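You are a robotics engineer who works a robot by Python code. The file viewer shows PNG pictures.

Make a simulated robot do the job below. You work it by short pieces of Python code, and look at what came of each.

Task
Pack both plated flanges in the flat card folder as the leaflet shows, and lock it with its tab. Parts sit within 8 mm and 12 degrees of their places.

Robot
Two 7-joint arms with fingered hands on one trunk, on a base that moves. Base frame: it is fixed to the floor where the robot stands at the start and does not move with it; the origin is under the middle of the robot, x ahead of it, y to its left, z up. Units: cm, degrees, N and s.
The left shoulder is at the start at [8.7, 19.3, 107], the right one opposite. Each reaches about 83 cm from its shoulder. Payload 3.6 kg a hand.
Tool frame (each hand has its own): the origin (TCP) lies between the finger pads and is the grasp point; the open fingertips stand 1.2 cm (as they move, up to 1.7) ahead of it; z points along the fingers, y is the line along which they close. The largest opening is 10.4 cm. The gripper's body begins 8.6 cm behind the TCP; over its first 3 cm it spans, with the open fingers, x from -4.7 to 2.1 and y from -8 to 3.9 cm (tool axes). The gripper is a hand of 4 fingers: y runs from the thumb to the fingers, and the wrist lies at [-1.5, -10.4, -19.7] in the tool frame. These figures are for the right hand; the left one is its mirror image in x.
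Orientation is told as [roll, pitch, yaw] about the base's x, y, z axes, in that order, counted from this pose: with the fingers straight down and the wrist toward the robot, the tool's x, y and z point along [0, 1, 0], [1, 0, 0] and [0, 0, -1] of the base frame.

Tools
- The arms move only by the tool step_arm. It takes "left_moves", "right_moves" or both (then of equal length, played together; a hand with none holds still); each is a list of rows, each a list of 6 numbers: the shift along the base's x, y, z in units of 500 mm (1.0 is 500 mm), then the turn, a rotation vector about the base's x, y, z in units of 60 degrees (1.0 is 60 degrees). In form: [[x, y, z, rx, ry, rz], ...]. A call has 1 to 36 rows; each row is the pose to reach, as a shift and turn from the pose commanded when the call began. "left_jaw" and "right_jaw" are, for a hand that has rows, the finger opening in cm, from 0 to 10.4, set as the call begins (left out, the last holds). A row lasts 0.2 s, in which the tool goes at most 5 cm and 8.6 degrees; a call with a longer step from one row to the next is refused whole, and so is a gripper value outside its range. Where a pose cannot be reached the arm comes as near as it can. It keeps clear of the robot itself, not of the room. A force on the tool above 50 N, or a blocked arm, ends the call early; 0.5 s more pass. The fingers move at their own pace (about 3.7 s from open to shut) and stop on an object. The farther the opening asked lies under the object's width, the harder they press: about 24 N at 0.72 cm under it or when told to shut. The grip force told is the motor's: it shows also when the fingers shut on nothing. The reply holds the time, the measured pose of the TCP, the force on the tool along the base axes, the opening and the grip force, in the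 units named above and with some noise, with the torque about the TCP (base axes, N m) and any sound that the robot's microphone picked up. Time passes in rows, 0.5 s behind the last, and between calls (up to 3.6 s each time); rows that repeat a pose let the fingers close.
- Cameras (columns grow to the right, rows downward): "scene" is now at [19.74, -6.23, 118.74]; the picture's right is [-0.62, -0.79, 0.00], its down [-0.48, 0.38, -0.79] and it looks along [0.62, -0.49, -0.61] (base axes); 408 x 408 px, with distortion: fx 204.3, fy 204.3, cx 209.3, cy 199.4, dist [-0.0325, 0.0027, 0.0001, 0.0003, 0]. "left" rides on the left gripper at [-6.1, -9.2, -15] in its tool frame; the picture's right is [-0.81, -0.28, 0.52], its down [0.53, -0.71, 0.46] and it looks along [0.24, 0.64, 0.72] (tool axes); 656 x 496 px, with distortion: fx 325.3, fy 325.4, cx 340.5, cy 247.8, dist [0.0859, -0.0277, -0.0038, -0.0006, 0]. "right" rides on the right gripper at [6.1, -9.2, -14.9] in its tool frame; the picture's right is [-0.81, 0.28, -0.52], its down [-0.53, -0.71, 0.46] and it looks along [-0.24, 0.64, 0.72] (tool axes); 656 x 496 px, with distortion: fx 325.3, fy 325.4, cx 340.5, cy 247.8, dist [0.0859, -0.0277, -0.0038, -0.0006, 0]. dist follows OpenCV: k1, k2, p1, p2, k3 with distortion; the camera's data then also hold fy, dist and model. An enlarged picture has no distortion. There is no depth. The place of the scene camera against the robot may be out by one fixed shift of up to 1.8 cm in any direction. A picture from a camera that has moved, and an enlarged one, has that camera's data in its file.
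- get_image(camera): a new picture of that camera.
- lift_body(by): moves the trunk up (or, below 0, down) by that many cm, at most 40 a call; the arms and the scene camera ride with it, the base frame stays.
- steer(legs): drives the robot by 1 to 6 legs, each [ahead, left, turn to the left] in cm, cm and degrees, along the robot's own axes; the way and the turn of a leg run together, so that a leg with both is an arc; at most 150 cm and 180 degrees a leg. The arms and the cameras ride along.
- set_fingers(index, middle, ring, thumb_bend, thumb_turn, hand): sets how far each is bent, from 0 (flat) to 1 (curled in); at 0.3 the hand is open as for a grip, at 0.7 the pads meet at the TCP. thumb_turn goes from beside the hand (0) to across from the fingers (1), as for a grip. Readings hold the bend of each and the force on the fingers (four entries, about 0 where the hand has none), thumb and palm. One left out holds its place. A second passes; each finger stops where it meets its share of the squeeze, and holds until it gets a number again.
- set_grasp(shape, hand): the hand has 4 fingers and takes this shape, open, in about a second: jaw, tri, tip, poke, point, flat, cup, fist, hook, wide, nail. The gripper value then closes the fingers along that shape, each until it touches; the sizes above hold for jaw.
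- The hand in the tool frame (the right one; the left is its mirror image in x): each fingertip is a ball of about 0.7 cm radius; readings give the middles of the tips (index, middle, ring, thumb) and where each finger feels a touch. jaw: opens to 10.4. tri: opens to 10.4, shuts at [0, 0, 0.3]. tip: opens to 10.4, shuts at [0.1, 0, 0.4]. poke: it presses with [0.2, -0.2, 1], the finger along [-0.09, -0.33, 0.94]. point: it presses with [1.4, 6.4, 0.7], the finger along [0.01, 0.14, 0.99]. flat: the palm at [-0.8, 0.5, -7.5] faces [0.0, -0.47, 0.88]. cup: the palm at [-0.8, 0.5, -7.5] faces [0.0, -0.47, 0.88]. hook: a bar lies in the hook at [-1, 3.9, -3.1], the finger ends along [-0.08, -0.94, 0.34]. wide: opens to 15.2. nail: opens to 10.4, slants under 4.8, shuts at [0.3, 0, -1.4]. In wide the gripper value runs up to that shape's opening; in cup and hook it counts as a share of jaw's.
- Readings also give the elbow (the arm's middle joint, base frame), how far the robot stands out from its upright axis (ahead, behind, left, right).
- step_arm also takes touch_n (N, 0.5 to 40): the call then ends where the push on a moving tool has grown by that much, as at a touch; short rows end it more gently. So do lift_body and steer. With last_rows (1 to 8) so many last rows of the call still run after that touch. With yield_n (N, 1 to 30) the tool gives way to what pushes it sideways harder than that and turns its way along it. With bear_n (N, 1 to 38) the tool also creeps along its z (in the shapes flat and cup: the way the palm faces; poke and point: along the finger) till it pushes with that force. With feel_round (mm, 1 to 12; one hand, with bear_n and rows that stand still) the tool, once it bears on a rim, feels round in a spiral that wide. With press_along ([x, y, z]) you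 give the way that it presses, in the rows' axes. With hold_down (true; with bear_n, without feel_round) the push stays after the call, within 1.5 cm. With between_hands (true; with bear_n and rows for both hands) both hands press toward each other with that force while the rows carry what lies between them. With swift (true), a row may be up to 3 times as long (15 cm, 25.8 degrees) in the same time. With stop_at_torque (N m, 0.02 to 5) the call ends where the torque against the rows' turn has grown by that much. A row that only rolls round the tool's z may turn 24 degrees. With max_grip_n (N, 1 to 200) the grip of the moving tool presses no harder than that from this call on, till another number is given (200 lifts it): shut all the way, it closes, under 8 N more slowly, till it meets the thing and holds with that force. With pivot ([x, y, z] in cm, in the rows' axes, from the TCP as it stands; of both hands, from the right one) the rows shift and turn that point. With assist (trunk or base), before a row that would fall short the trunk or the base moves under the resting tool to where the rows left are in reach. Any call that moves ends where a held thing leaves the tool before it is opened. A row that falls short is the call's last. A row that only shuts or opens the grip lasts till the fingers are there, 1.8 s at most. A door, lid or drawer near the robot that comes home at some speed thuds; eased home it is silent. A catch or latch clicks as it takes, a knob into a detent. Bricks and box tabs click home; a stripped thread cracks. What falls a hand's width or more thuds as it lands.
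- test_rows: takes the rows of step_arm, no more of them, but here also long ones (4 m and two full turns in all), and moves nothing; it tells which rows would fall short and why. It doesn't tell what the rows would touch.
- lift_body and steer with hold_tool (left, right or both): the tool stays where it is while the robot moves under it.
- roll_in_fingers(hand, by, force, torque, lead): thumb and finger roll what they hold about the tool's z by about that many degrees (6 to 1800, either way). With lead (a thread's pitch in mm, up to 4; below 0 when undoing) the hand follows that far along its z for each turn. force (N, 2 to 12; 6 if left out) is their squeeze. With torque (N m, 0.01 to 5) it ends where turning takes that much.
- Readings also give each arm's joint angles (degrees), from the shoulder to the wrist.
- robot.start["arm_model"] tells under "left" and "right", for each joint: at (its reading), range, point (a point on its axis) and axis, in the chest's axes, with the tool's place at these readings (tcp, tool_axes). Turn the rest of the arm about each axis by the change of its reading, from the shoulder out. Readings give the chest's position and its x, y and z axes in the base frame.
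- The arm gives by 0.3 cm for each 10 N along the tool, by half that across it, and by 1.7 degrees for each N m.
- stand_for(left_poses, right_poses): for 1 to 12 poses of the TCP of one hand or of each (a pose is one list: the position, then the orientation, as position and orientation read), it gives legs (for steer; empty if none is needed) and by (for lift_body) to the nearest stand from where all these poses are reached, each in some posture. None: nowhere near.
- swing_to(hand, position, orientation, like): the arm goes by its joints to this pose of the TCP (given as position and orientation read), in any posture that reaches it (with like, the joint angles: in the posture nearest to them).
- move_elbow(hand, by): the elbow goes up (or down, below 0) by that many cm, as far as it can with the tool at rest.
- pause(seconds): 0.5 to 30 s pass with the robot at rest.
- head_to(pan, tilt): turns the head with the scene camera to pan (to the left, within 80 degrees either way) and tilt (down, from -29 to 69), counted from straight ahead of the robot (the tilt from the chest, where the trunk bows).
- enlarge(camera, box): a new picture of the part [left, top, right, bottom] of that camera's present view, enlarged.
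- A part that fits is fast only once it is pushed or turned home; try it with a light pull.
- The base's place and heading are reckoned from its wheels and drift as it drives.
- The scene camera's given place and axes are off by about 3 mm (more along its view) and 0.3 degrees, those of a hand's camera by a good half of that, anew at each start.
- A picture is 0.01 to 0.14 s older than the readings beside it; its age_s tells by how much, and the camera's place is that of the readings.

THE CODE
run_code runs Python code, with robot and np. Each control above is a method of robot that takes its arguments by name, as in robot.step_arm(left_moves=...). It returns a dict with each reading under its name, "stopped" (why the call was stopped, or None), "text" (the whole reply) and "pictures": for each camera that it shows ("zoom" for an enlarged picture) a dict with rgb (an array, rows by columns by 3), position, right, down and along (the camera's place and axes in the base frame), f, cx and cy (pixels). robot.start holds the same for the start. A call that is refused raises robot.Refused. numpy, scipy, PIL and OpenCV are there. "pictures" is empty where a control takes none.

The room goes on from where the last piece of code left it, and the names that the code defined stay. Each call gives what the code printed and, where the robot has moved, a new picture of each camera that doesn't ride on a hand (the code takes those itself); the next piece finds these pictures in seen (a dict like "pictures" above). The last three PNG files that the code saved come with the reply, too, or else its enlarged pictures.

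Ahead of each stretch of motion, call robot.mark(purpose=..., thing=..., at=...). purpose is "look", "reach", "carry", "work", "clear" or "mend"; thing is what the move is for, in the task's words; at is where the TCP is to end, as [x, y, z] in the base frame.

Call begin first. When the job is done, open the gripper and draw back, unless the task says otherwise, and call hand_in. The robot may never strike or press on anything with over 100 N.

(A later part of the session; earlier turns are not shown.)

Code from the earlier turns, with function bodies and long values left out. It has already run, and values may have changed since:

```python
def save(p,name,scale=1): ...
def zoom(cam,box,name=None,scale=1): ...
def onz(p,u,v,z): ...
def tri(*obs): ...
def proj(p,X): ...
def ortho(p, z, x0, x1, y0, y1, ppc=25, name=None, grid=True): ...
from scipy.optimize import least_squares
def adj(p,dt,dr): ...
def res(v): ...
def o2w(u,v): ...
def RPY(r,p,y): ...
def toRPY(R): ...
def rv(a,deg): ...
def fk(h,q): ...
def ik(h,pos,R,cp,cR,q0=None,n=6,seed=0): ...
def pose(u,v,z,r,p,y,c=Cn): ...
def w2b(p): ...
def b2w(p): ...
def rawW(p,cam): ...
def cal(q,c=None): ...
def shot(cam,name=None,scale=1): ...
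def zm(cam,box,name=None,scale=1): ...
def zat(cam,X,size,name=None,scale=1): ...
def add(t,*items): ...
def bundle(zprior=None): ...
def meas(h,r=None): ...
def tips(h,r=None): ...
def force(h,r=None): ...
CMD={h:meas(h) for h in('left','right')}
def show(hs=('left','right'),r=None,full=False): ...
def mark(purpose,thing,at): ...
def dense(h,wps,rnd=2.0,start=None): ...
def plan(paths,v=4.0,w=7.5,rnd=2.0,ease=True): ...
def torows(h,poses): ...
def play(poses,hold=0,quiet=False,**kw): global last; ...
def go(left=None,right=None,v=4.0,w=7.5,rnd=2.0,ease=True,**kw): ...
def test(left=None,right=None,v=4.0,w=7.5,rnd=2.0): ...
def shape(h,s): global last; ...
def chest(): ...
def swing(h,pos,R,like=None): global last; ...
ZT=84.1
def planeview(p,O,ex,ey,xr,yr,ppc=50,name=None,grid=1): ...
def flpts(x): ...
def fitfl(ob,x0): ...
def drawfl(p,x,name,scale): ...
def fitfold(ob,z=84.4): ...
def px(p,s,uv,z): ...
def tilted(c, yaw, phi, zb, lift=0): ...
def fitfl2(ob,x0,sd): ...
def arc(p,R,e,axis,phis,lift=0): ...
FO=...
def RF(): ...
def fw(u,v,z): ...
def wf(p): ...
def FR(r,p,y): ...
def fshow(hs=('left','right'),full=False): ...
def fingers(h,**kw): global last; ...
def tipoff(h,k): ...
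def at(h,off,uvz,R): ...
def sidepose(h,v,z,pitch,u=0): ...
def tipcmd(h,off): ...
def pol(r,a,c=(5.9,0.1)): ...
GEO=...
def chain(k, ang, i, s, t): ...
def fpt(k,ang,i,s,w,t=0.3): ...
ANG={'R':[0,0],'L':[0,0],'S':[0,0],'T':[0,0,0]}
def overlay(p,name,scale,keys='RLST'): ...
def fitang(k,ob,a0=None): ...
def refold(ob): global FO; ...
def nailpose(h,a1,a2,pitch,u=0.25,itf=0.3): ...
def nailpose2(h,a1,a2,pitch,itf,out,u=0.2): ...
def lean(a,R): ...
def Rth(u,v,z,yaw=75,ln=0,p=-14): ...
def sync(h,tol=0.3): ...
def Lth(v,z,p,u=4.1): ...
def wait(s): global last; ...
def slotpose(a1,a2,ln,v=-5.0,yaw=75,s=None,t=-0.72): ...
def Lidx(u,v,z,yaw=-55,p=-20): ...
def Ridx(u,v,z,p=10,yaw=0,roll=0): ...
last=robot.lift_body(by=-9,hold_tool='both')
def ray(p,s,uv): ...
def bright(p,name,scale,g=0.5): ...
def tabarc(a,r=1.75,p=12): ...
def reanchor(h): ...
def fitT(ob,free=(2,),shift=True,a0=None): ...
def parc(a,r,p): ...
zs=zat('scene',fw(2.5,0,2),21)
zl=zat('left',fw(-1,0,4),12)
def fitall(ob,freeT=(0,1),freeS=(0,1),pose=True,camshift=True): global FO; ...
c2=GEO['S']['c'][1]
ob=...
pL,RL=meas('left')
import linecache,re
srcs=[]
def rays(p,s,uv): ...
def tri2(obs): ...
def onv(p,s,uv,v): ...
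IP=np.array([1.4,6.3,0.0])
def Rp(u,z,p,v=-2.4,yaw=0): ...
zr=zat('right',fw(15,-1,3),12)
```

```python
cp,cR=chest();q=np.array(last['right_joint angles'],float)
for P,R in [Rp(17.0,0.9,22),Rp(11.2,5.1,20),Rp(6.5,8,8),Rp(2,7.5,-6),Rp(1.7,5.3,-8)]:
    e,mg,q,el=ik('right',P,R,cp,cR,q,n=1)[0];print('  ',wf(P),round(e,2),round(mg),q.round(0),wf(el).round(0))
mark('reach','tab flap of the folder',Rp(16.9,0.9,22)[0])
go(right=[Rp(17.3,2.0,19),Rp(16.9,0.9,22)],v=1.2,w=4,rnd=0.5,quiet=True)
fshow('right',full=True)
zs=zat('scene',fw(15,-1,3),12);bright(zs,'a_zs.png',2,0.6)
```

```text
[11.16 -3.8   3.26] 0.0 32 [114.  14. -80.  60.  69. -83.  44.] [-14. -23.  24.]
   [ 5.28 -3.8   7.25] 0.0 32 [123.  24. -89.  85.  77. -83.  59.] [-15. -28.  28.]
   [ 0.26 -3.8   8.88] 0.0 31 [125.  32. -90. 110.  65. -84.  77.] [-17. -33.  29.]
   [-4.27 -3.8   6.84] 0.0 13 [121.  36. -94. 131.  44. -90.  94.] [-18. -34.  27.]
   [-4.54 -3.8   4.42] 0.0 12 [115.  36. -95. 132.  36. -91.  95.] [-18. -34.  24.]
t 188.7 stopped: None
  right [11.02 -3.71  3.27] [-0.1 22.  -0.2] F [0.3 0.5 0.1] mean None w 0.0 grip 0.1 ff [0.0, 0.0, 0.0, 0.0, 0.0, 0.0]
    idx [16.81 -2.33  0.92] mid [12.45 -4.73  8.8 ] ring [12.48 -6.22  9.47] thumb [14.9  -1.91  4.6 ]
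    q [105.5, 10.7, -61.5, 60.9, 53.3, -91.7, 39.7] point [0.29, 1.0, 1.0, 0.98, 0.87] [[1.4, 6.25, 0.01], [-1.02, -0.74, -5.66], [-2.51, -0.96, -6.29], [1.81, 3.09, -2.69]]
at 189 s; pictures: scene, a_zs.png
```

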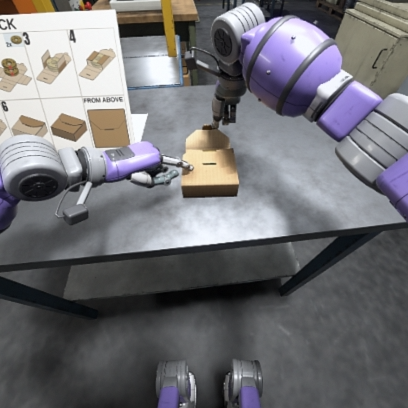

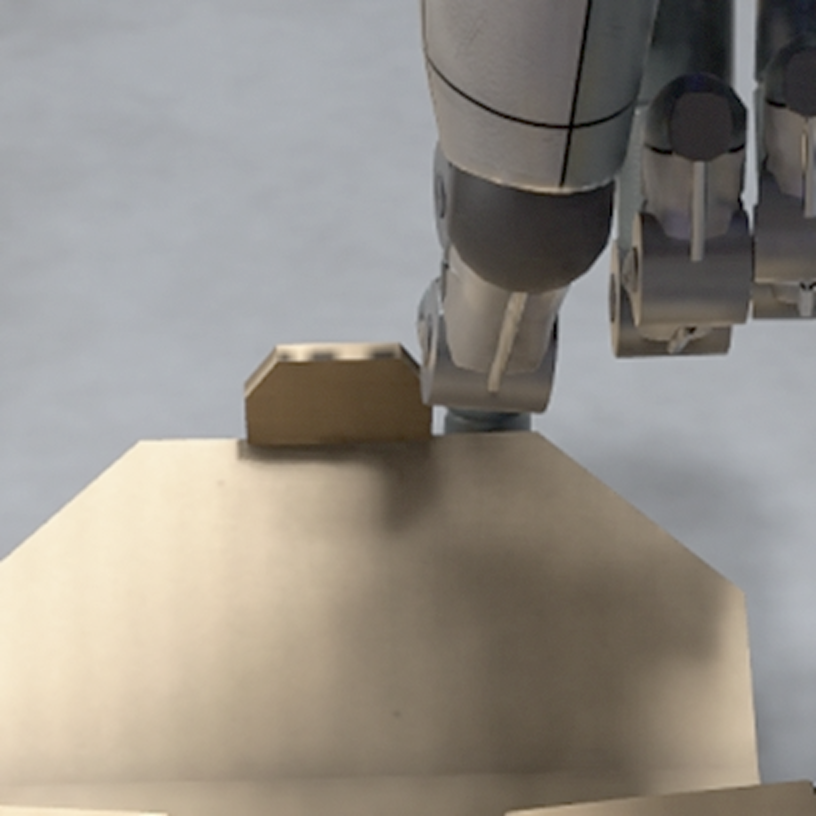

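```python
def s1(a,du=0.55,d0=0.95,p=22):
    K=chain('T',[0,a,89],1,16.3,0)+[0,-0.12]
    return Rp(K[0]+du,K[1]-d0,p)
mark('work','tab flap of the folder',s1(84)[0])
rows=[s1(19,0.6),s1(22,0.52),s1(28),s1(37),s1(48),s1(59),s1(69),s1(77),s1(82)]
print([wf(P+R@IP).round(2).tolist() for P,R in rows])
play({'right':rows},quiet=True)
fshow()
ANG['T']=[0,82,89]
zs=zat('scene',fw(4,0,4),21);overlay(zs,'a_zs.png',2.5,'ST')
zr=zat('right',fw(9,0,4),14);overlay(zr,'a_zr.png',1.5,'T')
```

```text
[[16.62, -2.4, 0.88], [16.44, -2.4, 1.17], [16.22, -2.4, 1.74], [15.74, -2.4, 2.54], [14.99, -2.4, 3.4], [14.09, -2.4, 4.1], [13.17, -2.4, 4.58], [12.38, -2.4, 4.84], [11.88, -2.4, 4.95]]
t 191.0 stopped: None
  left [-3.83  9.72  2.32] [ -0.1 -21.6 -53.8] F [-0.7  0.4  3.7] mean None w 0.0 grip 0.0 ff [4.2, 0.0, 0.0, 0.1, 0.0, 0.1]
    idx [-1.65  4.26  4.59] mid [-4.71 12.6   7.45] ring [-3.66 13.76  7.83] thumb [-4.08  7.12  5.95]
    touch idx [-1.44  4.19  4.03] tool [-1.33, 6.09, 0.57]
  right [ 6.02 -3.88  7.29] [-0.1 21.7 -0.2] F [2.8 0.4 2.2] mean None w 0.0 grip 0.0 ff [3.3, 0.0, 0.1, 0.1, 0.1, 0.0]
    idx [11.77 -2.53  4.96] mid [ 7.43 -4.89 12.82] ring [ 7.45 -6.38 13.49] thumb [ 9.89 -2.08  8.64]
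    touch idx [11.52 -2.45  6.43] tool [1.44, 5.42, -1.23]
at 191 s; pictures: scene, a_zs.png, a_zr.png
```

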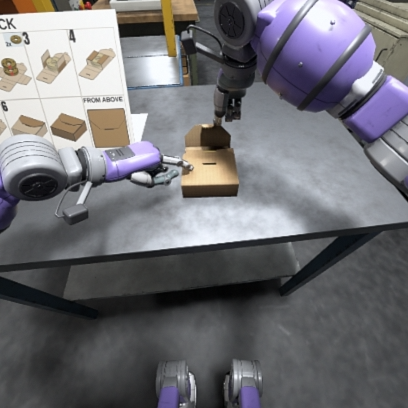

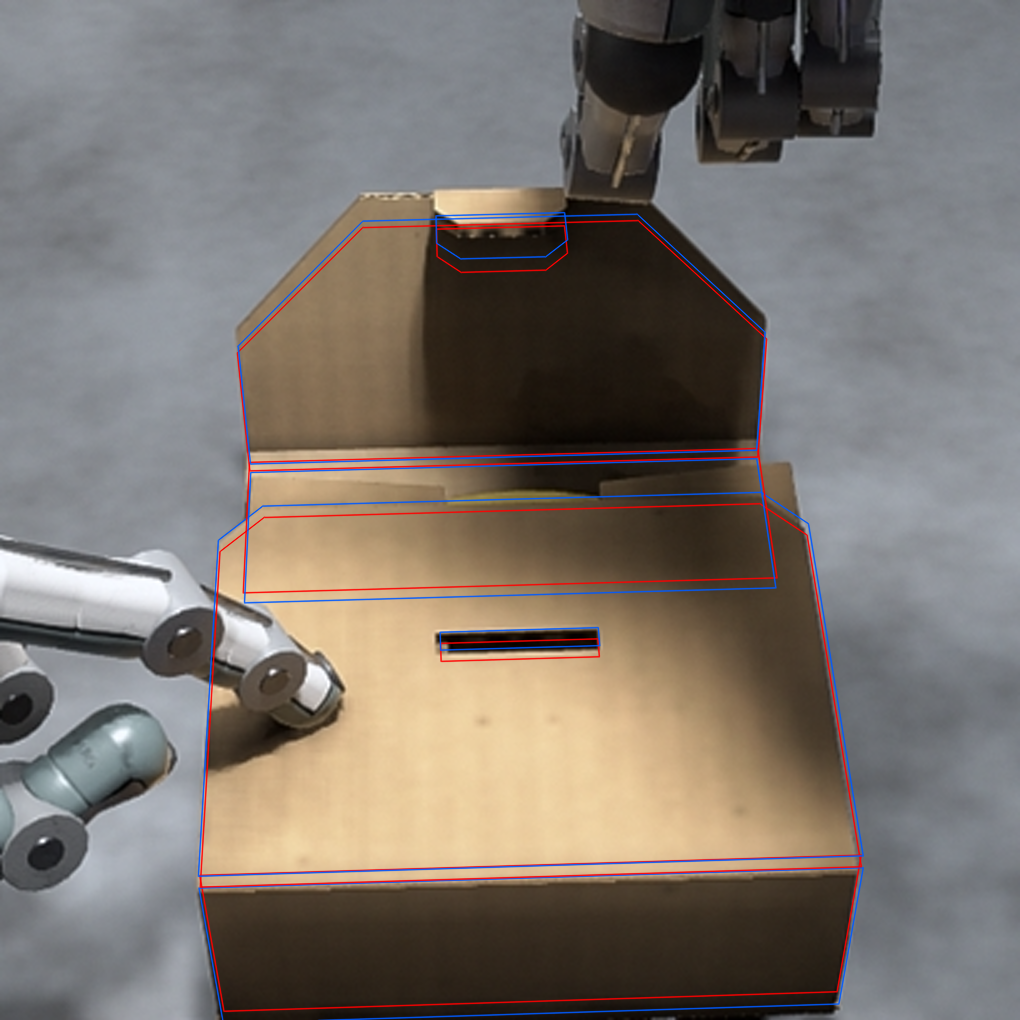

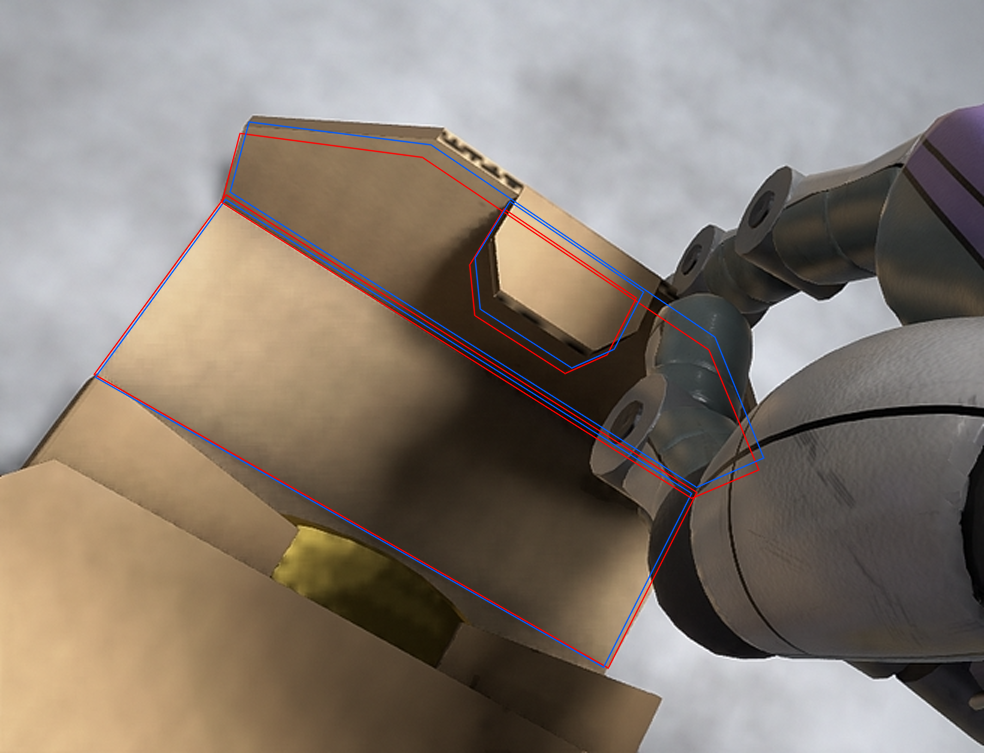

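```python
def s2(t1,t2,p,t=-0.5):
    d=1.25+0.7*np.radians((t1+t2-79)-(22-p))
    C=chain('T',[t1,t2,89],1,16.3-d,t)+[0,-0.1]
    return Rp(C[0],C[1],p)
mark('work','tab flap of the folder',s2(64,82,-4)[0])
rows=[s2(*a) for a in((8,76,21.5),(13,78,20),(20,80,17.5),(28,81,14),(37,82,10),(46,82,5.5),(54,82,1.5),(60,82,-2),(64,82,-4))]
print([wf(P+R@IP).round(2).tolist() for P,R in rows])
play({'right':rows},quiet=True)
fshow(full=True)
ANG['T']=[64,82,89]
zs=zat('scene',fw(1,0,4),18);overlay(zs,'a_zs.png',2.5,'ST')
zr=zat('right',fw(2,0,5),12);overlay(zr,'a_zr.png',1.5,'ST')
zl=zat('left',fw(0.5,0,5),10);overlay(zl,'a_zl.png',1.5,'T')
```

```text
[[11.44, -2.4, 5.22], [10.81, -2.4, 5.64], [9.94, -2.4, 6.11], [9.0, -2.4, 6.54], [7.91, -2.4, 6.85], [6.85, -2.4, 7.04], [5.91, -2.4, 7.07], [5.2, -2.4, 7.02], [4.73, -2.4, 6.94]]
t 193.3 stopped: None
  left [-3.85  9.7   2.3 ] [ -0.1 -21.6 -53.9] F [-0.5 -0.3  3. ] mean None w 9.62 grip 0.1 ff [3.6, 0.1, 0.1, 0.0, 0.0, 0.0]
    idx [-1.67  4.24  4.57] mid [-4.72 12.59  7.43] ring [-3.67 13.74  7.81] thumb [-4.1   7.1   5.93]
    touch idx [-1.54  4.23  4.16] tool [-1.36, 6.06, 0.4]
    q [71.3, 62.5, -53.8, 126.2, 61.2, -35.5, 6.8] point [0.29, 1.0, 1.0, 0.98, 0.88] [[-1.46, 6.13, -0.01], [0.99, -0.76, -5.82], [2.52, -0.91, -6.29], [-1.74, 3.15, -2.65]]
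  right [-1.63 -3.75  6.42] [ 0.1 -4.1 -0.3] F [ 1.6 -0.3  2.4] mean None w 0.0 grip 0.1 ff [2.7, 0.1, 0.0, 0.1, 0.0, 0.0]
    idx [ 4.65 -2.47  6.91] mid [-2.78 -4.78 12.01] ring [-3.05 -6.27 12.62] thumb [ 1.27 -1.96  9.33]
    touch idx [ 4.32 -2.49  6.49] tool [1.29, 5.93, 0.36]
    q [95.7, 30.8, -66.3, 123.6, 34.4, -100.8, 72.3] point [0.29, 1.0, 1.0, 0.98, 0.87] [[1.31, 6.29, -0.04], [-1.02, -0.74, -5.66], [-2.51, -0.96, -6.29], [1.81, 3.09, -2.69]]
at 193 s; pictures: scene, a_zs.png, a_zr.png, a_zl.png
```

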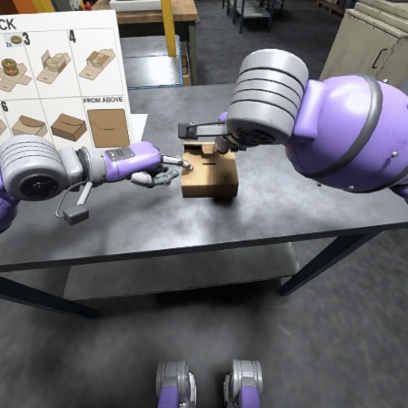

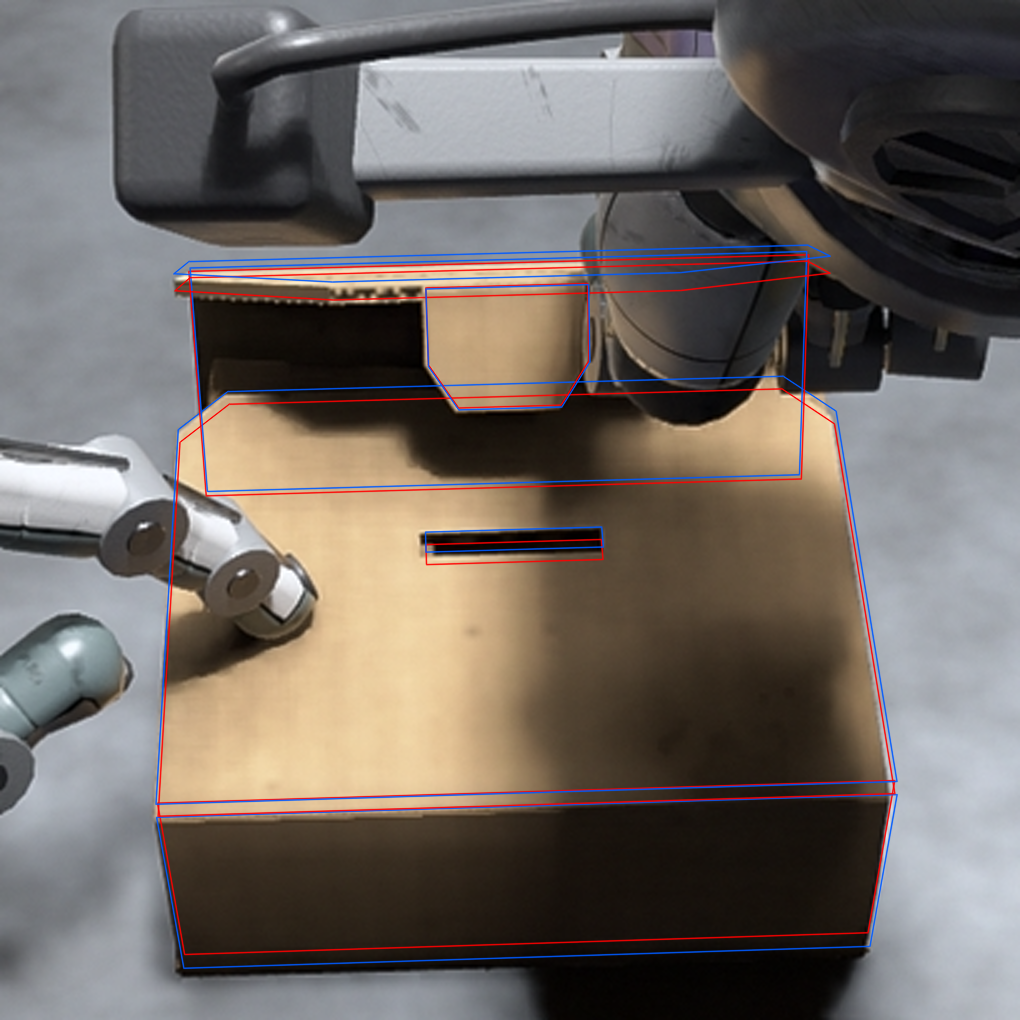

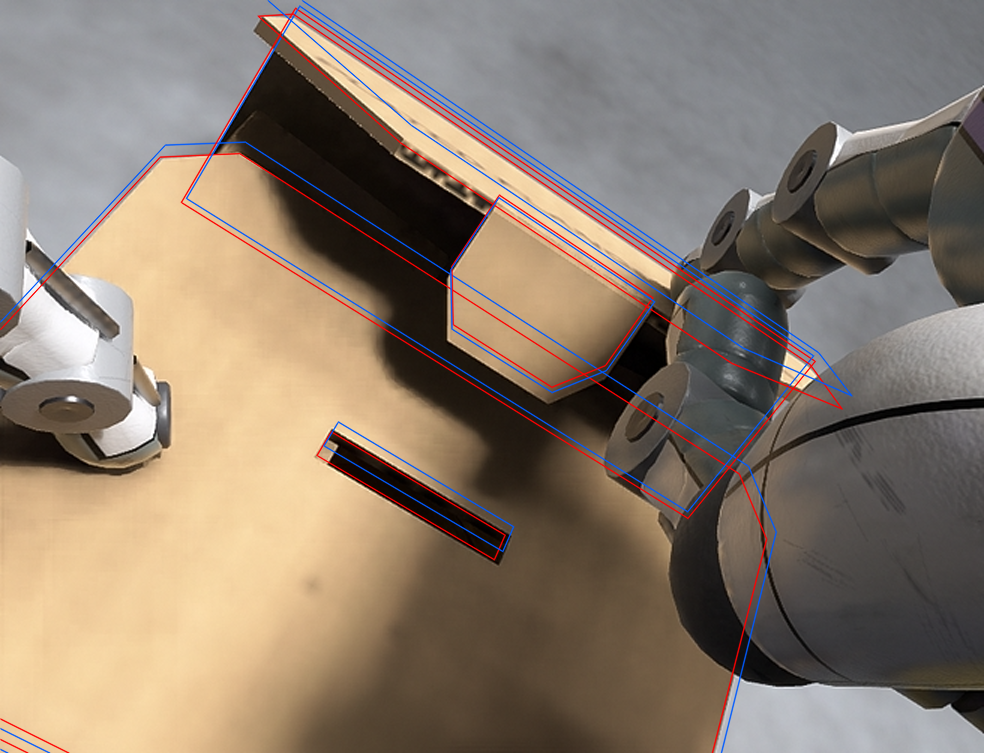

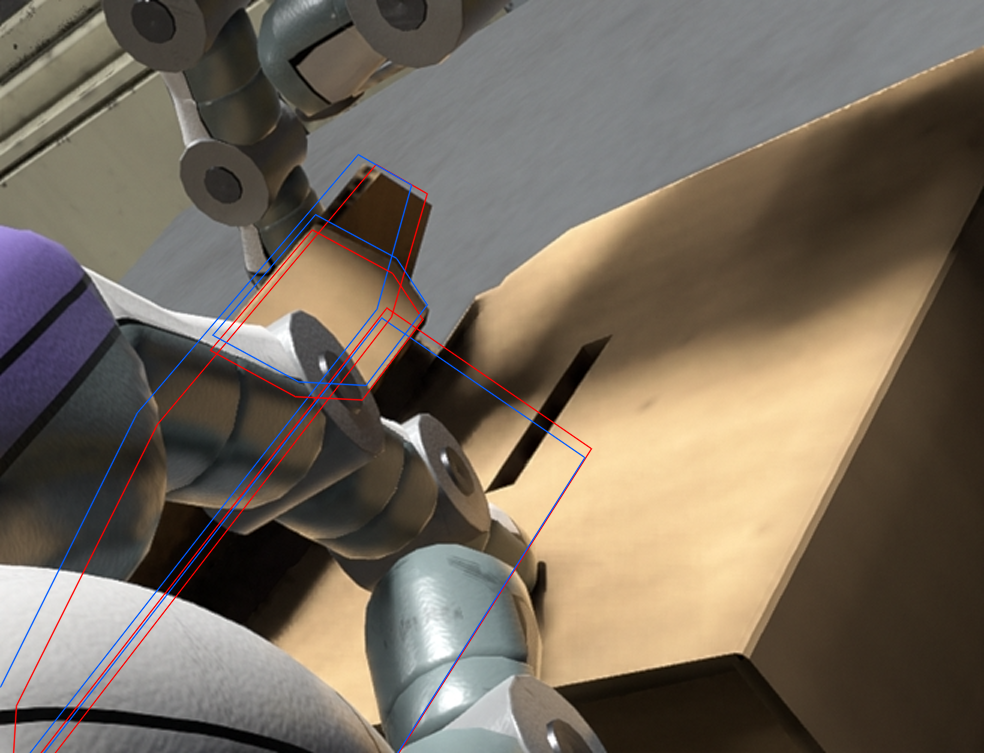

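```python
ob=[(zs,2.5,'T',(2,16.3,1.4,0),(423,290)),(zs,2.5,'T',(2,17.6,1.4,0),(424,365)),(zs,2.5,'T',(2,18.35,.9,0),(456,411)),(zs,2.5,'T',(2,18.35,-.9,0),(562,408)),(zs,2.5,'T',(1,13.4,6,0),(175,280)),
(zs,2.5,'S',(1,16.1,1.55,0),(420,534)),(zs,2.5,'S',(1,16.1,-1.55,0),(602,529)),(zs,2.5,'S',(1,15.6,1.55,0),(420,556)),(zs,2.5,'S',(1,15.6,-1.55,0),(603,552)),
(zs,2.5,'S',(0,5.9,6,0),(178,972)),(zs,2.5,'S',(0,5.9,-6,0),(869,950)),(zs,2.5,'S',(0,c2,6,0),(155,824)),(zs,2.5,'S',(0,c2,-6,0),(893,800)),
(zr,1.5,'T',(2,16.3,1.4,0),(497,200)),(zr,1.5,'T',(2,17.6,1.4,0),(447,280)),(zr,1.5,'T',(2,18.35,.9,0),(447,341)),(zr,1.5,'T',(2,18.35,-.9,0),(550,403)),(zr,1.5,'T',(2,17.6,-1.4,0),(604,381)),(zr,1.5,'T',(2,16.3,-1.4,0),(652,306)),
(zr,1.5,'T',(1,13.4,6,0),(261,17)),(zr,1.5,'T',(1,16.3,3,0),(405,141)),(zr,1.5,'T',(1,10.35,6,0),(294,13)),
(zr,1.5,'S',(1,16.1,1.55,0),(333,430)),(zr,1.5,'S',(1,15.6,1.55,0),(317,457)),(zr,1.5,'S',(1,16.1,-1.55,0),(513,537)),(zr,1.5,'S',(1,15.6,-1.55,0),(498,566)),
(zl,1.5,'T',(2,16.3,-1.4,0),(319,225)),(zl,1.5,'T',(2,17.6,-1.4,0),(396,265)),(zl,1.5,'T',(2,18.35,-.9,0),(427,313)),
(zl,1.5,'S',(1,15.6,-1.55,0),(612,335)),(zl,1.5,'S',(1,16.1,-1.55,0),(585,345)),(zl,1.5,'S',(1,15.6,1.55,0),(513,484))]
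FOold=FO.copy()
fitall(ob,freeT=(0,1,2))
def idxinpanel():
    C=wf(tips('right')[0])[[0,2]];T=ANG['T'];H=chain('T',T,1,10.35,.15);a=np.radians(T[0]+T[1]);e=np.array([np.cos(a),np.sin(a)]);n=np.array([e[1],-e[0]])
    return 5.95-(C-H)@e,(C-H)@n
print(idxinpanel(),wf(CMD['right'][0]+CMD['right'][1]@IP))
```

```text
FO [51.52 -0.63  1.98] T [65.  80.  87.4] S [89.7 89.7] cam [[0.01, -0.02, -0.07], [-0.06, -0.09, -0.17], [0.05, 0.11, -0.22]]
res [[0.0, -1.0], [2.0, 2.0], [0.0, -0.0], [-2.0, -0.0], [-4.0, -3.0], [3.0, 0.0], [-3.0, 0.0], [3.0, -1.0], [-2.0, -2.0], [4.0, 2.0], [-2.0, 2.0], [-1.0, -1.0], [1.0, 1.0], [-2.0, 7.0], [-0.0, 0.0], [1.0, -1.0], [-1.0, 1.0], [-0.0, -0.0], [-0.0, 5.0], [1.0, -6.0], [2.0, -6.0], [1.0, -1.0], [0.0, 3.0], [2.0, 0.0], [-4.0, 0.0], [0.0, -3.0], [-4.0, 0.0], [1.0, 1.0], [1.0, -2.0], [-0.0, 0.0], [-0.0, 0.0], [2.0, -1.0]]
slot [-0.07  0.    4.46] h3 [2.91 0.   7.59] tip [1.65 0.   5.97]
(np.float64(1.887540897705767), np.float64(0.48774035455679904)) [ 4.82 -2.46  6.94]
at 193 s; pictures: none, as the robot has not moved
```

```python
def solveT(tip,a3,T0):
    s=least_squares(lambda x:chain('T',[x[0],x[1],a3],2,18.35,.15)-np.array(tip),np.array(T0[:2],float));return [s.x[0],s.x[1],a3]
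def Cidx(T,T0,d0,t=-0.45): return chain('T',T,1,16.3-d0-0.55*np.radians(T[0]+T[1]-T0[0]-T0[1]),t)
T0=list(ANG['T']);d0=1.8;P0,R0_=CMD['right']
T1=solveT((0.0,4.46+0.2),T0[2],T0);print(np.round(T1,1))
rows=[]
for f in(0.12,0.34,0.6,0.82,0.95,1.0):
    T=[a+(b-a)*f for a,b in zip(T0,T1)];dC=Cidx(T,T0,d0)-Cidx(T0,T0,d0)
    rows.append((P0+RF()@[dC[0],0,dC[1]],R0_))
print(dC)
mark('work','tab of the folder',rows[-1][0])
play({'right':rows},quiet=True)
fshow()
ANG['T']=T1
zs=zat('scene',fw(0,0,4.8),9);save(zs,'a_zs.png',2.5)
zr=zat('right',fw(0.3,0.3,5),6);save(zr,'a_zr.png',1.5)
zl=zat('left',fw(0,0,5),6);save(zl,'a_zl.png',1.5)
```

```text
[83.8 76.7 87.4]
[-1.92 -0.58]
t 195.0 stopped: None
  left [-3.78  9.65  2.3 ] [ -0.1 -21.6 -53.9] F [-1.2 -0.8  2.7] mean None w 9.62 grip 0.0 ff [3.3, 0.1, 0.0, 0.0, 0.0, 0.0]
    idx [-1.4   4.12  4.6 ] mid [-4.65 12.54  7.43] ring [-3.59 13.69  7.81] thumb [-4.03  7.05  5.93]
    touch idx [-1.5   4.06  4.24] tool [-1.45, 6.16, 0.35]
  right [-3.42 -3.78  5.87] [ 0.1 -4.  -0.2] F [0.8 0.  2.9] mean None w 0.0 grip 0.1 ff [2.5, 0.0, 0.1, 0.1, 0.0, 0.0]
    idx [ 2.85 -2.41  6.31] mid [-4.56 -4.81 11.46] ring [-4.82 -6.3  12.07] thumb [-0.52 -1.99  8.77]
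    touch idx [ 2.69 -2.41  5.82] tool [1.39, 6.09, 0.48]
at 195 s; pictures: scene, a_zs.png, a_zr.png, a_zl.png
```

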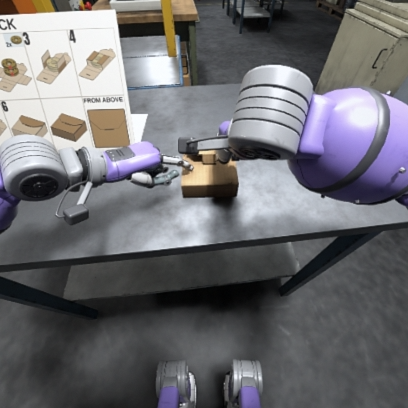

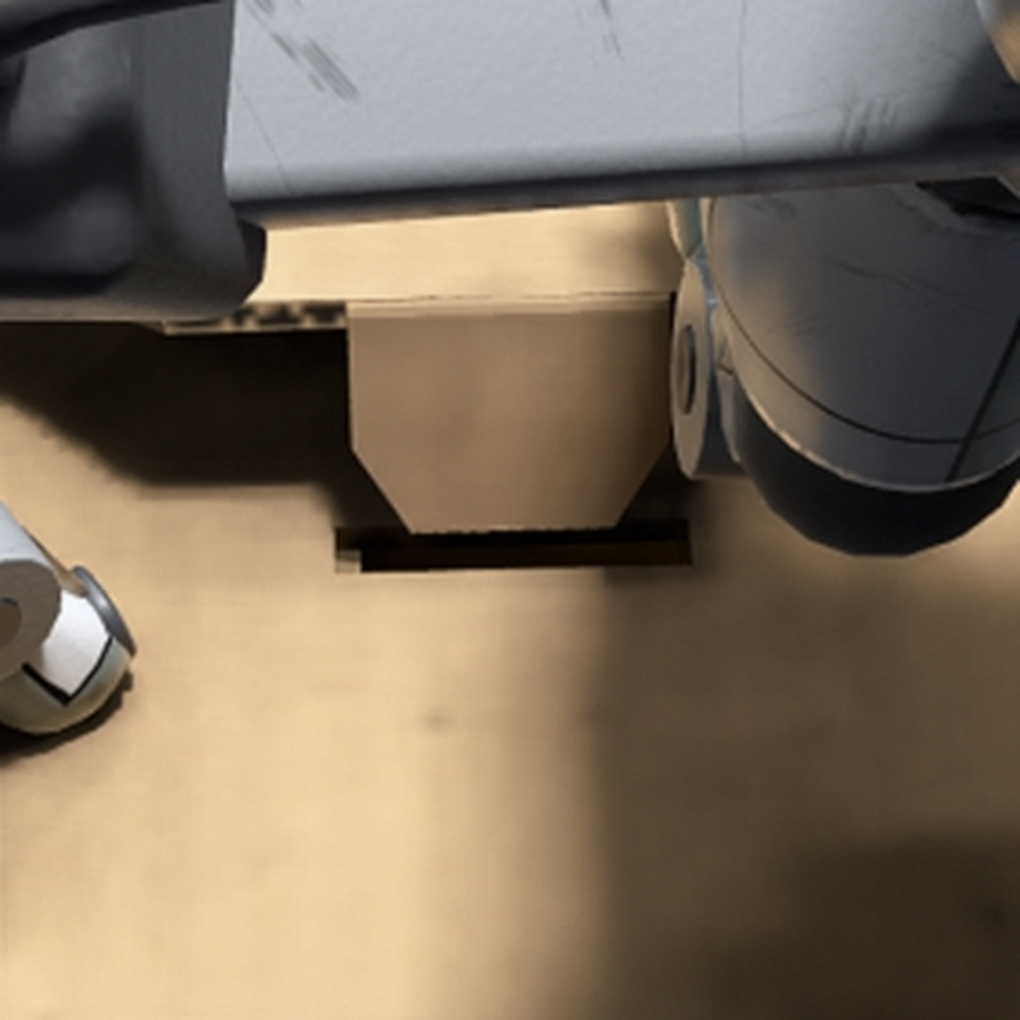

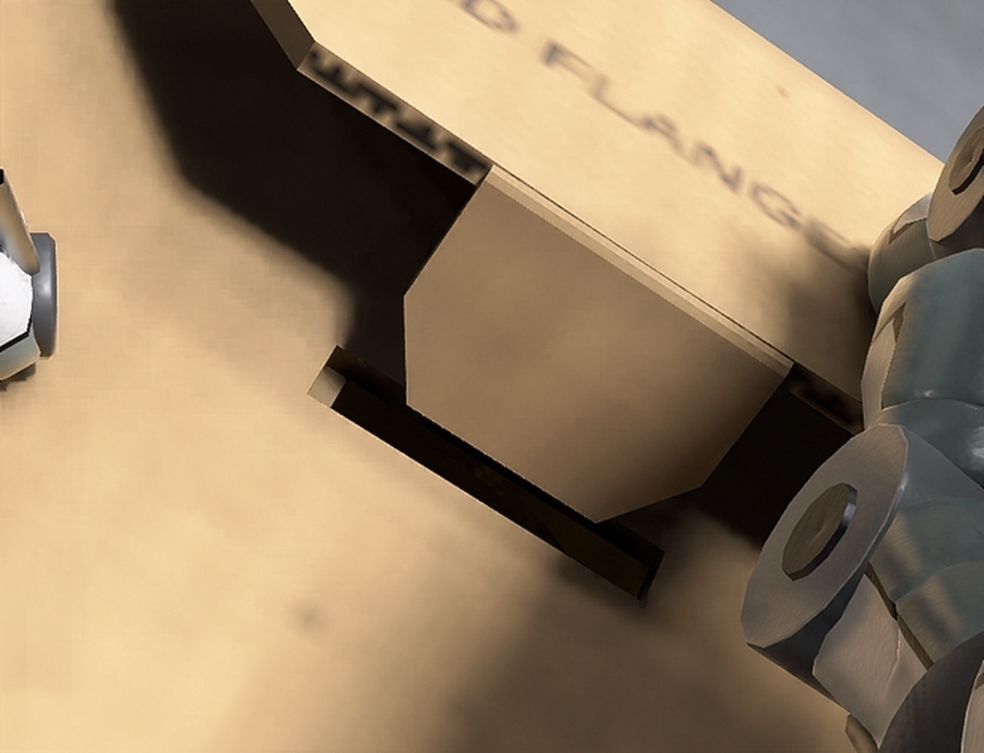

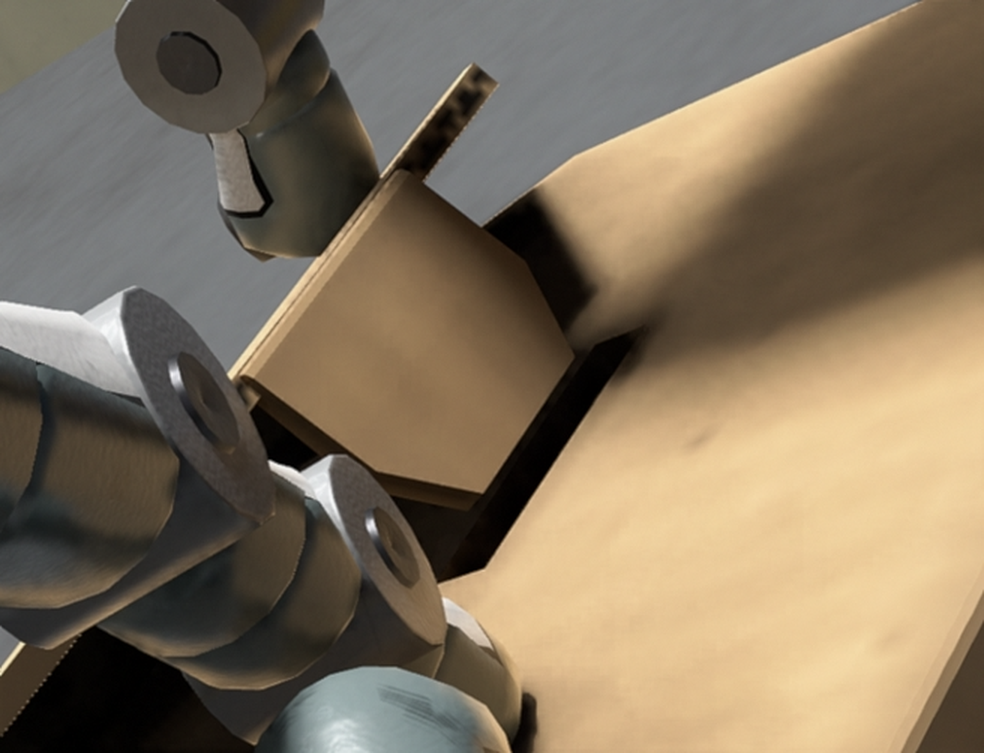

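```python
def localfit(OB):
    # x: tip u, tip z (mid-plane, from slot centre top), psi, tip v, slot w, slot half-len, tip half-w
    def pt(x,nm):
        u,z,psi,v,w,hl,hw=x[:7];e=np.array([-np.sin(np.radians(psi)),0,-np.cos(np.radians(psi))]);n=np.array([e[2],0,-e[0]]);sg=1 if nm[-1]=='L' else -1
        k=nm[:-1];c=np.array([u,v,z])
        P={'far':[w/2,sg*hl,0],'near':[-w/2,sg*hl,0],'tip':c+.15*n+[0,sg*hw,0],'tipin':c-.15*n+[0,sg*hw,0],'side':c+.15*n-x[7]*e+[0,sg*x[8],0],'root':c+.15*n-2.05*e+[0,sg*x[8],0]}[k]
        return fw(*(np.array(P)+[-0.07,0,4.3]))
    def f(x):
        r=[]
        for i,(p,s,D) in enumerate(OB):
            for nm,uv in D.items(): r.append((proj(p,pt(x,nm))[0]+.5)*s-.5+x[9+2*i:11+2*i]-uv)
        return np.concatenate(r+[(x[4:9]-[.6,1.6,.9,.75,1.4])*5])
    s=least_squares(f,np.r_[0,.2,20,0,.6,1.6,.9,.75,1.4,np.zeros(2*len(OB))]);print('u z psi v w hl hw ch W',s.x[:9].round(2),'rms',np.sqrt(np.mean(s.fun**2)).round(1));return s.x
x=localfit([(zs,2.5,dict(farL=(335,528),farR=(689,519),nearL=(335,573),nearR=(693,565),tipL=(411,533),tipR=(615,527),sideL=(352,449),rootL=(348,319))),
(zr,1.5,dict(farL=(336,346),farR=(663,552),nearL=(306,393),nearR=(640,601),tipL=(407,405),tipR=(595,522),sideL=(404,297),sideR=(701,486),rootL=(487,180),rootR=(784,377))),
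(zl,1.5,dict(farR=(597,341),nearL=(485,568),nearR=(643,325),tipL=(483,492),tipR=(575,357),tipinL=(467,510),sideR=(524,261),sideL=(371,470),rootL=(259,384),rootR=(413,174)))])
```

```text
u z psi v w hl hw ch W [ 0.11  0.15 20.28 -0.02  0.57  1.58  0.89  0.84  1.39] rms 2.7
at 195 s; pictures: none, as the robot has not moved
```

```python
T0=solveT((-0.07+x[0],4.46+x[1]),88,ANG['T']);print(np.round(T0,1))
def Tthrough(al,a3=88,pt=(-0.08,4.31)):
    def f(t):
        T=[t[0],al-t[0],a3];A=chain('T',T,2,16.3,.15);B=chain('T',T,2,18.35,.15);e=(B-A)/2.05;r=np.array(pt)-A
        return [r[0]*e[1]-r[1]*e[0]]
    t=least_squares(f,[85.]).x[0];return [t,al-t,a3]
d0=1.95;P0,R0_=CMD['right'];rows=[]
for al in(162,163.5,166,169,172,175,177.5,179.5):
    T=Tthrough(al);dC=Cidx(T,T0,d0)-Cidx(T0,T0,d0);print(np.round(T,1),dC.round(2))
    rows.append((P0+RF()@[dC[0],0,dC[1]],R0_))
mark('work','tab of the folder',rows[-1][0])
play({'right':rows},touch_n=9,quiet=True)
fshow()
ANG['T']=T
zs=zat('scene',fw(0,0,4.0),17);save(zs,'a_zs.png',2.5)
zr=zat('right',fw(0.3,0.3,4.8),7);save(zr,'a_zr.png',1.5)
zl=zat('left',fw(0,0,4.8),7);save(zl,'a_zl.png',1.5)
```

```text
[83.6 77.3 88. ]
[84.3 77.7 88. ] [-0.08 -0.07]
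[85.1 78.4 88. ] [-0.17 -0.16]
[86.3 79.7 88. ] [-0.32 -0.32]
[87.6 81.4 88. ] [-0.46 -0.52]
[88.6 83.4 88. ] [-0.58 -0.72]
[89.4 85.6 88. ] [-0.67 -0.92]
[89.9 87.6 88. ] [-0.72 -1.08]
[90.2 89.3 88. ] [-0.75 -1.22]
t 197.1 stopped: None
  left [-3.78  9.64  2.3 ] [ -0.1 -21.6 -53.9] F [-0.6 -0.4  4.5] mean None w 9.62 grip 0.0 ff [3.4, 0.1, 0.0, 0.0, 0.0, 0.1]
    idx [-1.47  4.22  4.52] mid [-4.66 12.53  7.43] ring [-3.6  13.69  7.81] thumb [-4.04  7.04  5.93]
    touch idx [-1.44  4.1   3.97] tool [-1.37, 6.06, 0.61]
  right [-4.01 -3.93  5.2 ] [ 0.3 -5.2 -0.3] F [ 2.2  0.4 10.1] mean None w 0.0 grip 0.0 ff [10.4, 0.0, 0.0, 0.0, 0.1, 0.1]
    idx [ 2.75 -2.61  6.02] mid [-5.26 -4.98 10.76] ring [-5.55 -6.47 11.36] thumb [-1.17 -2.15  8.17]
    touch idx [ 2.6  -2.56  5.62] tool [1.41, 6.61, 0.19]
at 197 s; pictures: scene, a_zs.png, a_zr.png, a_zl.png
```

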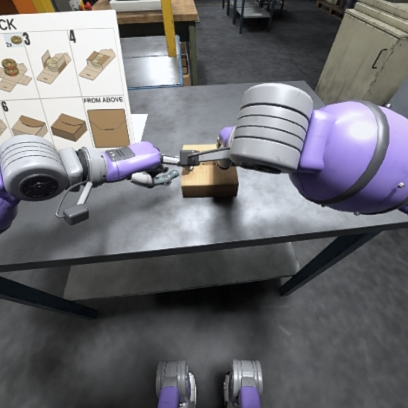

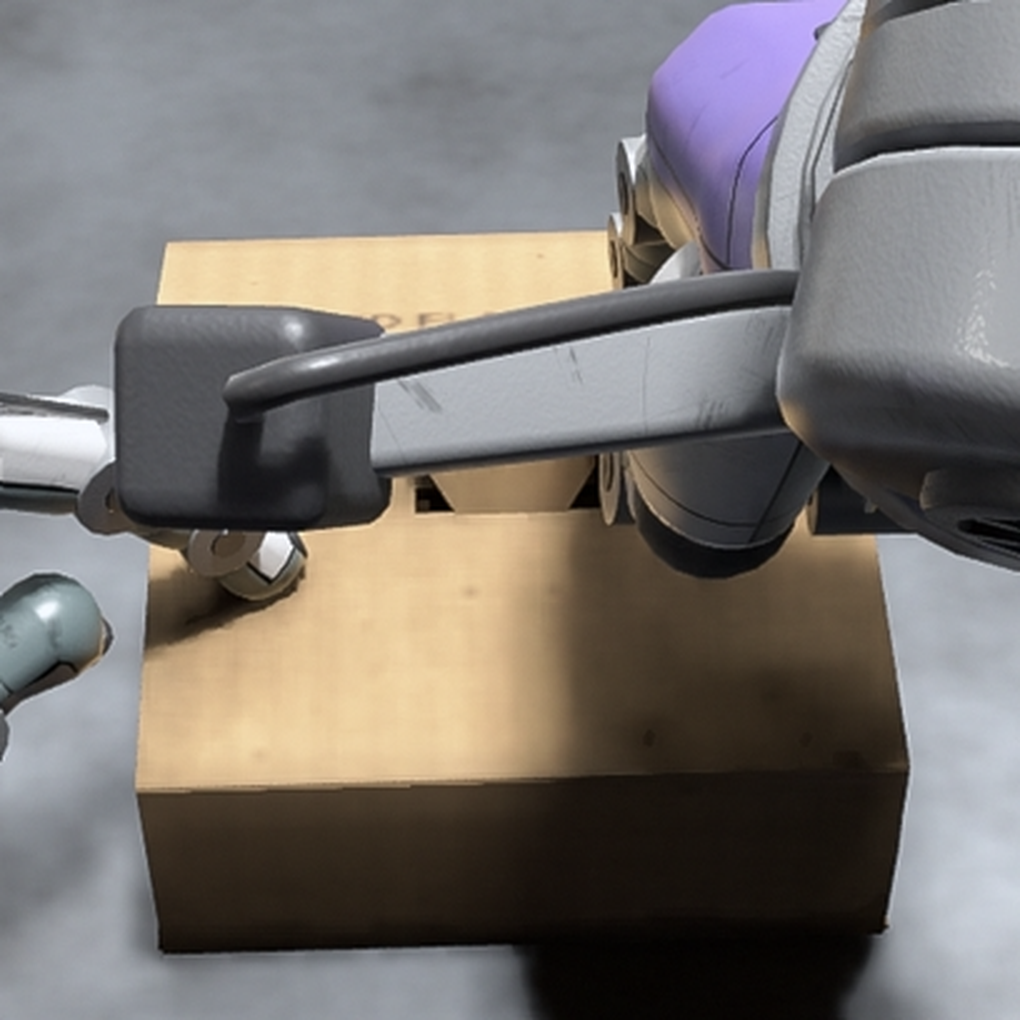

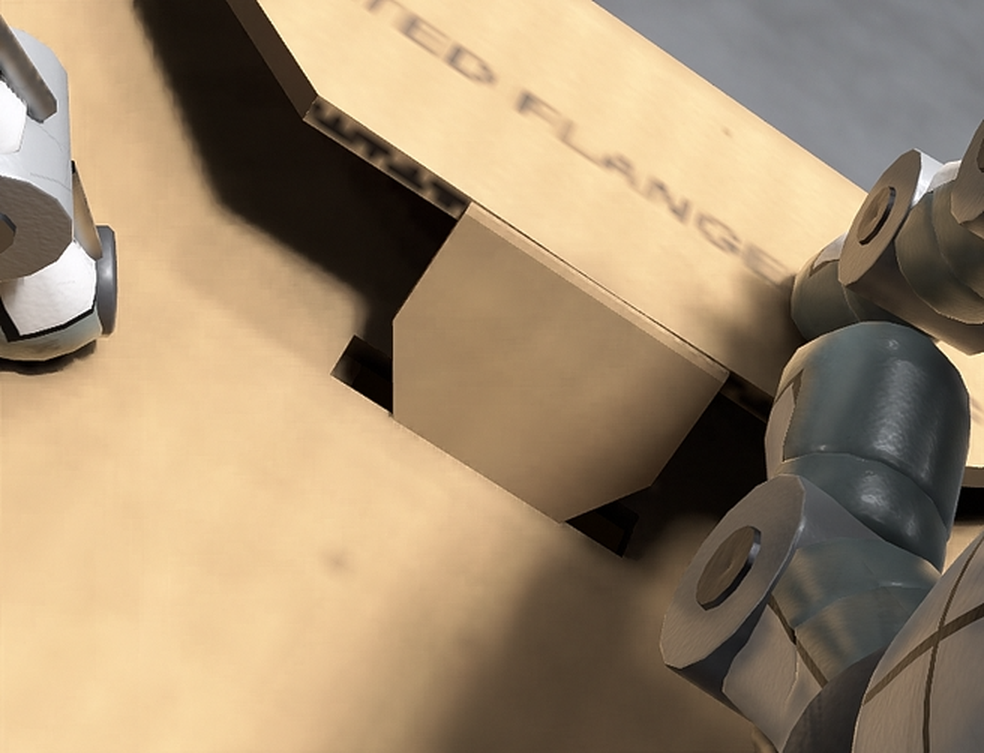

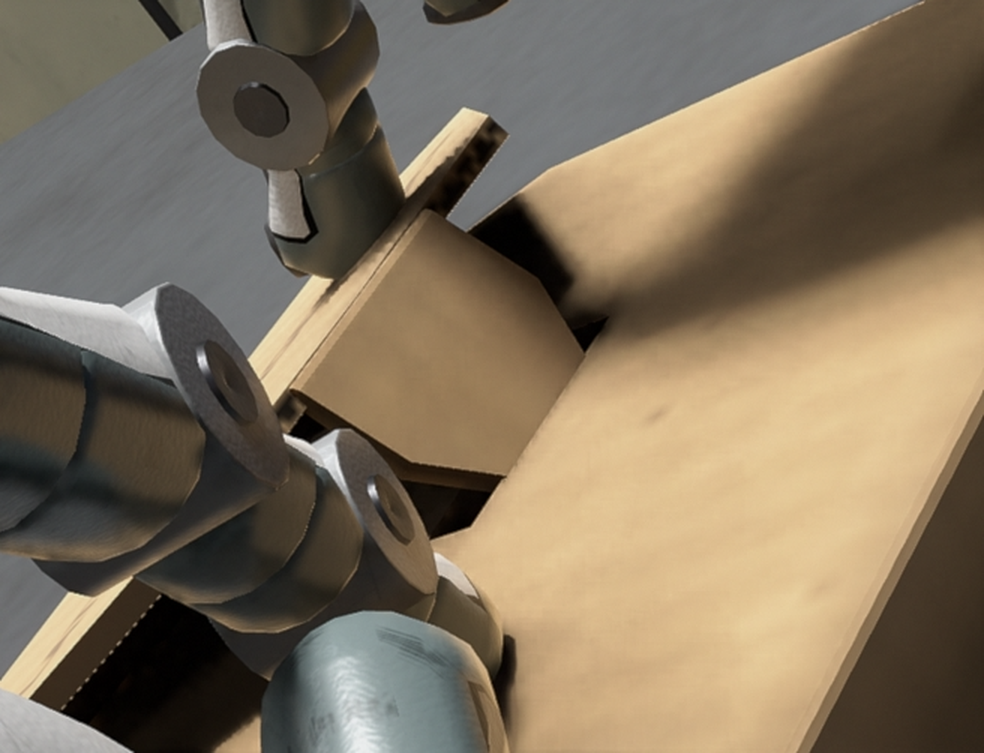

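```python
x=localfit([
(zr,1.5,dict(farL=(355,335),farR=(640,517),nearL=(330,374),nearR=(622,556),tipL=(393,417),tipR=(558,523),sideL=(393,321),sideR=(650,486),rootL=(465,212),rootR=(723,381))),
(zl,1.5,dict(nearL=(473,526),nearR=(611,315),tipL=(507,476),tipR=(586,353),sideR=(535,274),sideL=(405,460),rootL=(304,393),rootR=(437,213)))])
zr2=zat('right',fw(0,1.1,4.4),2.6);bright(zr2,'a_zr.png',1.5,0.45)
zl2=zat('left',fw(0,1.1,4.4),3.2);bright(zl2,'a_zl.png',1.5,0.45)
zs2=zat('scene',fw(0,0,4.4),5);bright(zs2,'a_zs.png',2.5,0.45)
```

```text
u z psi v w hl hw ch W [-0.22 -0.11 28.09 -0.    0.57  1.59  0.91  0.85  1.4 ] rms 2.7
at 197 s; pictures: a_zr.png, a_zl.png, a_zs.png
```

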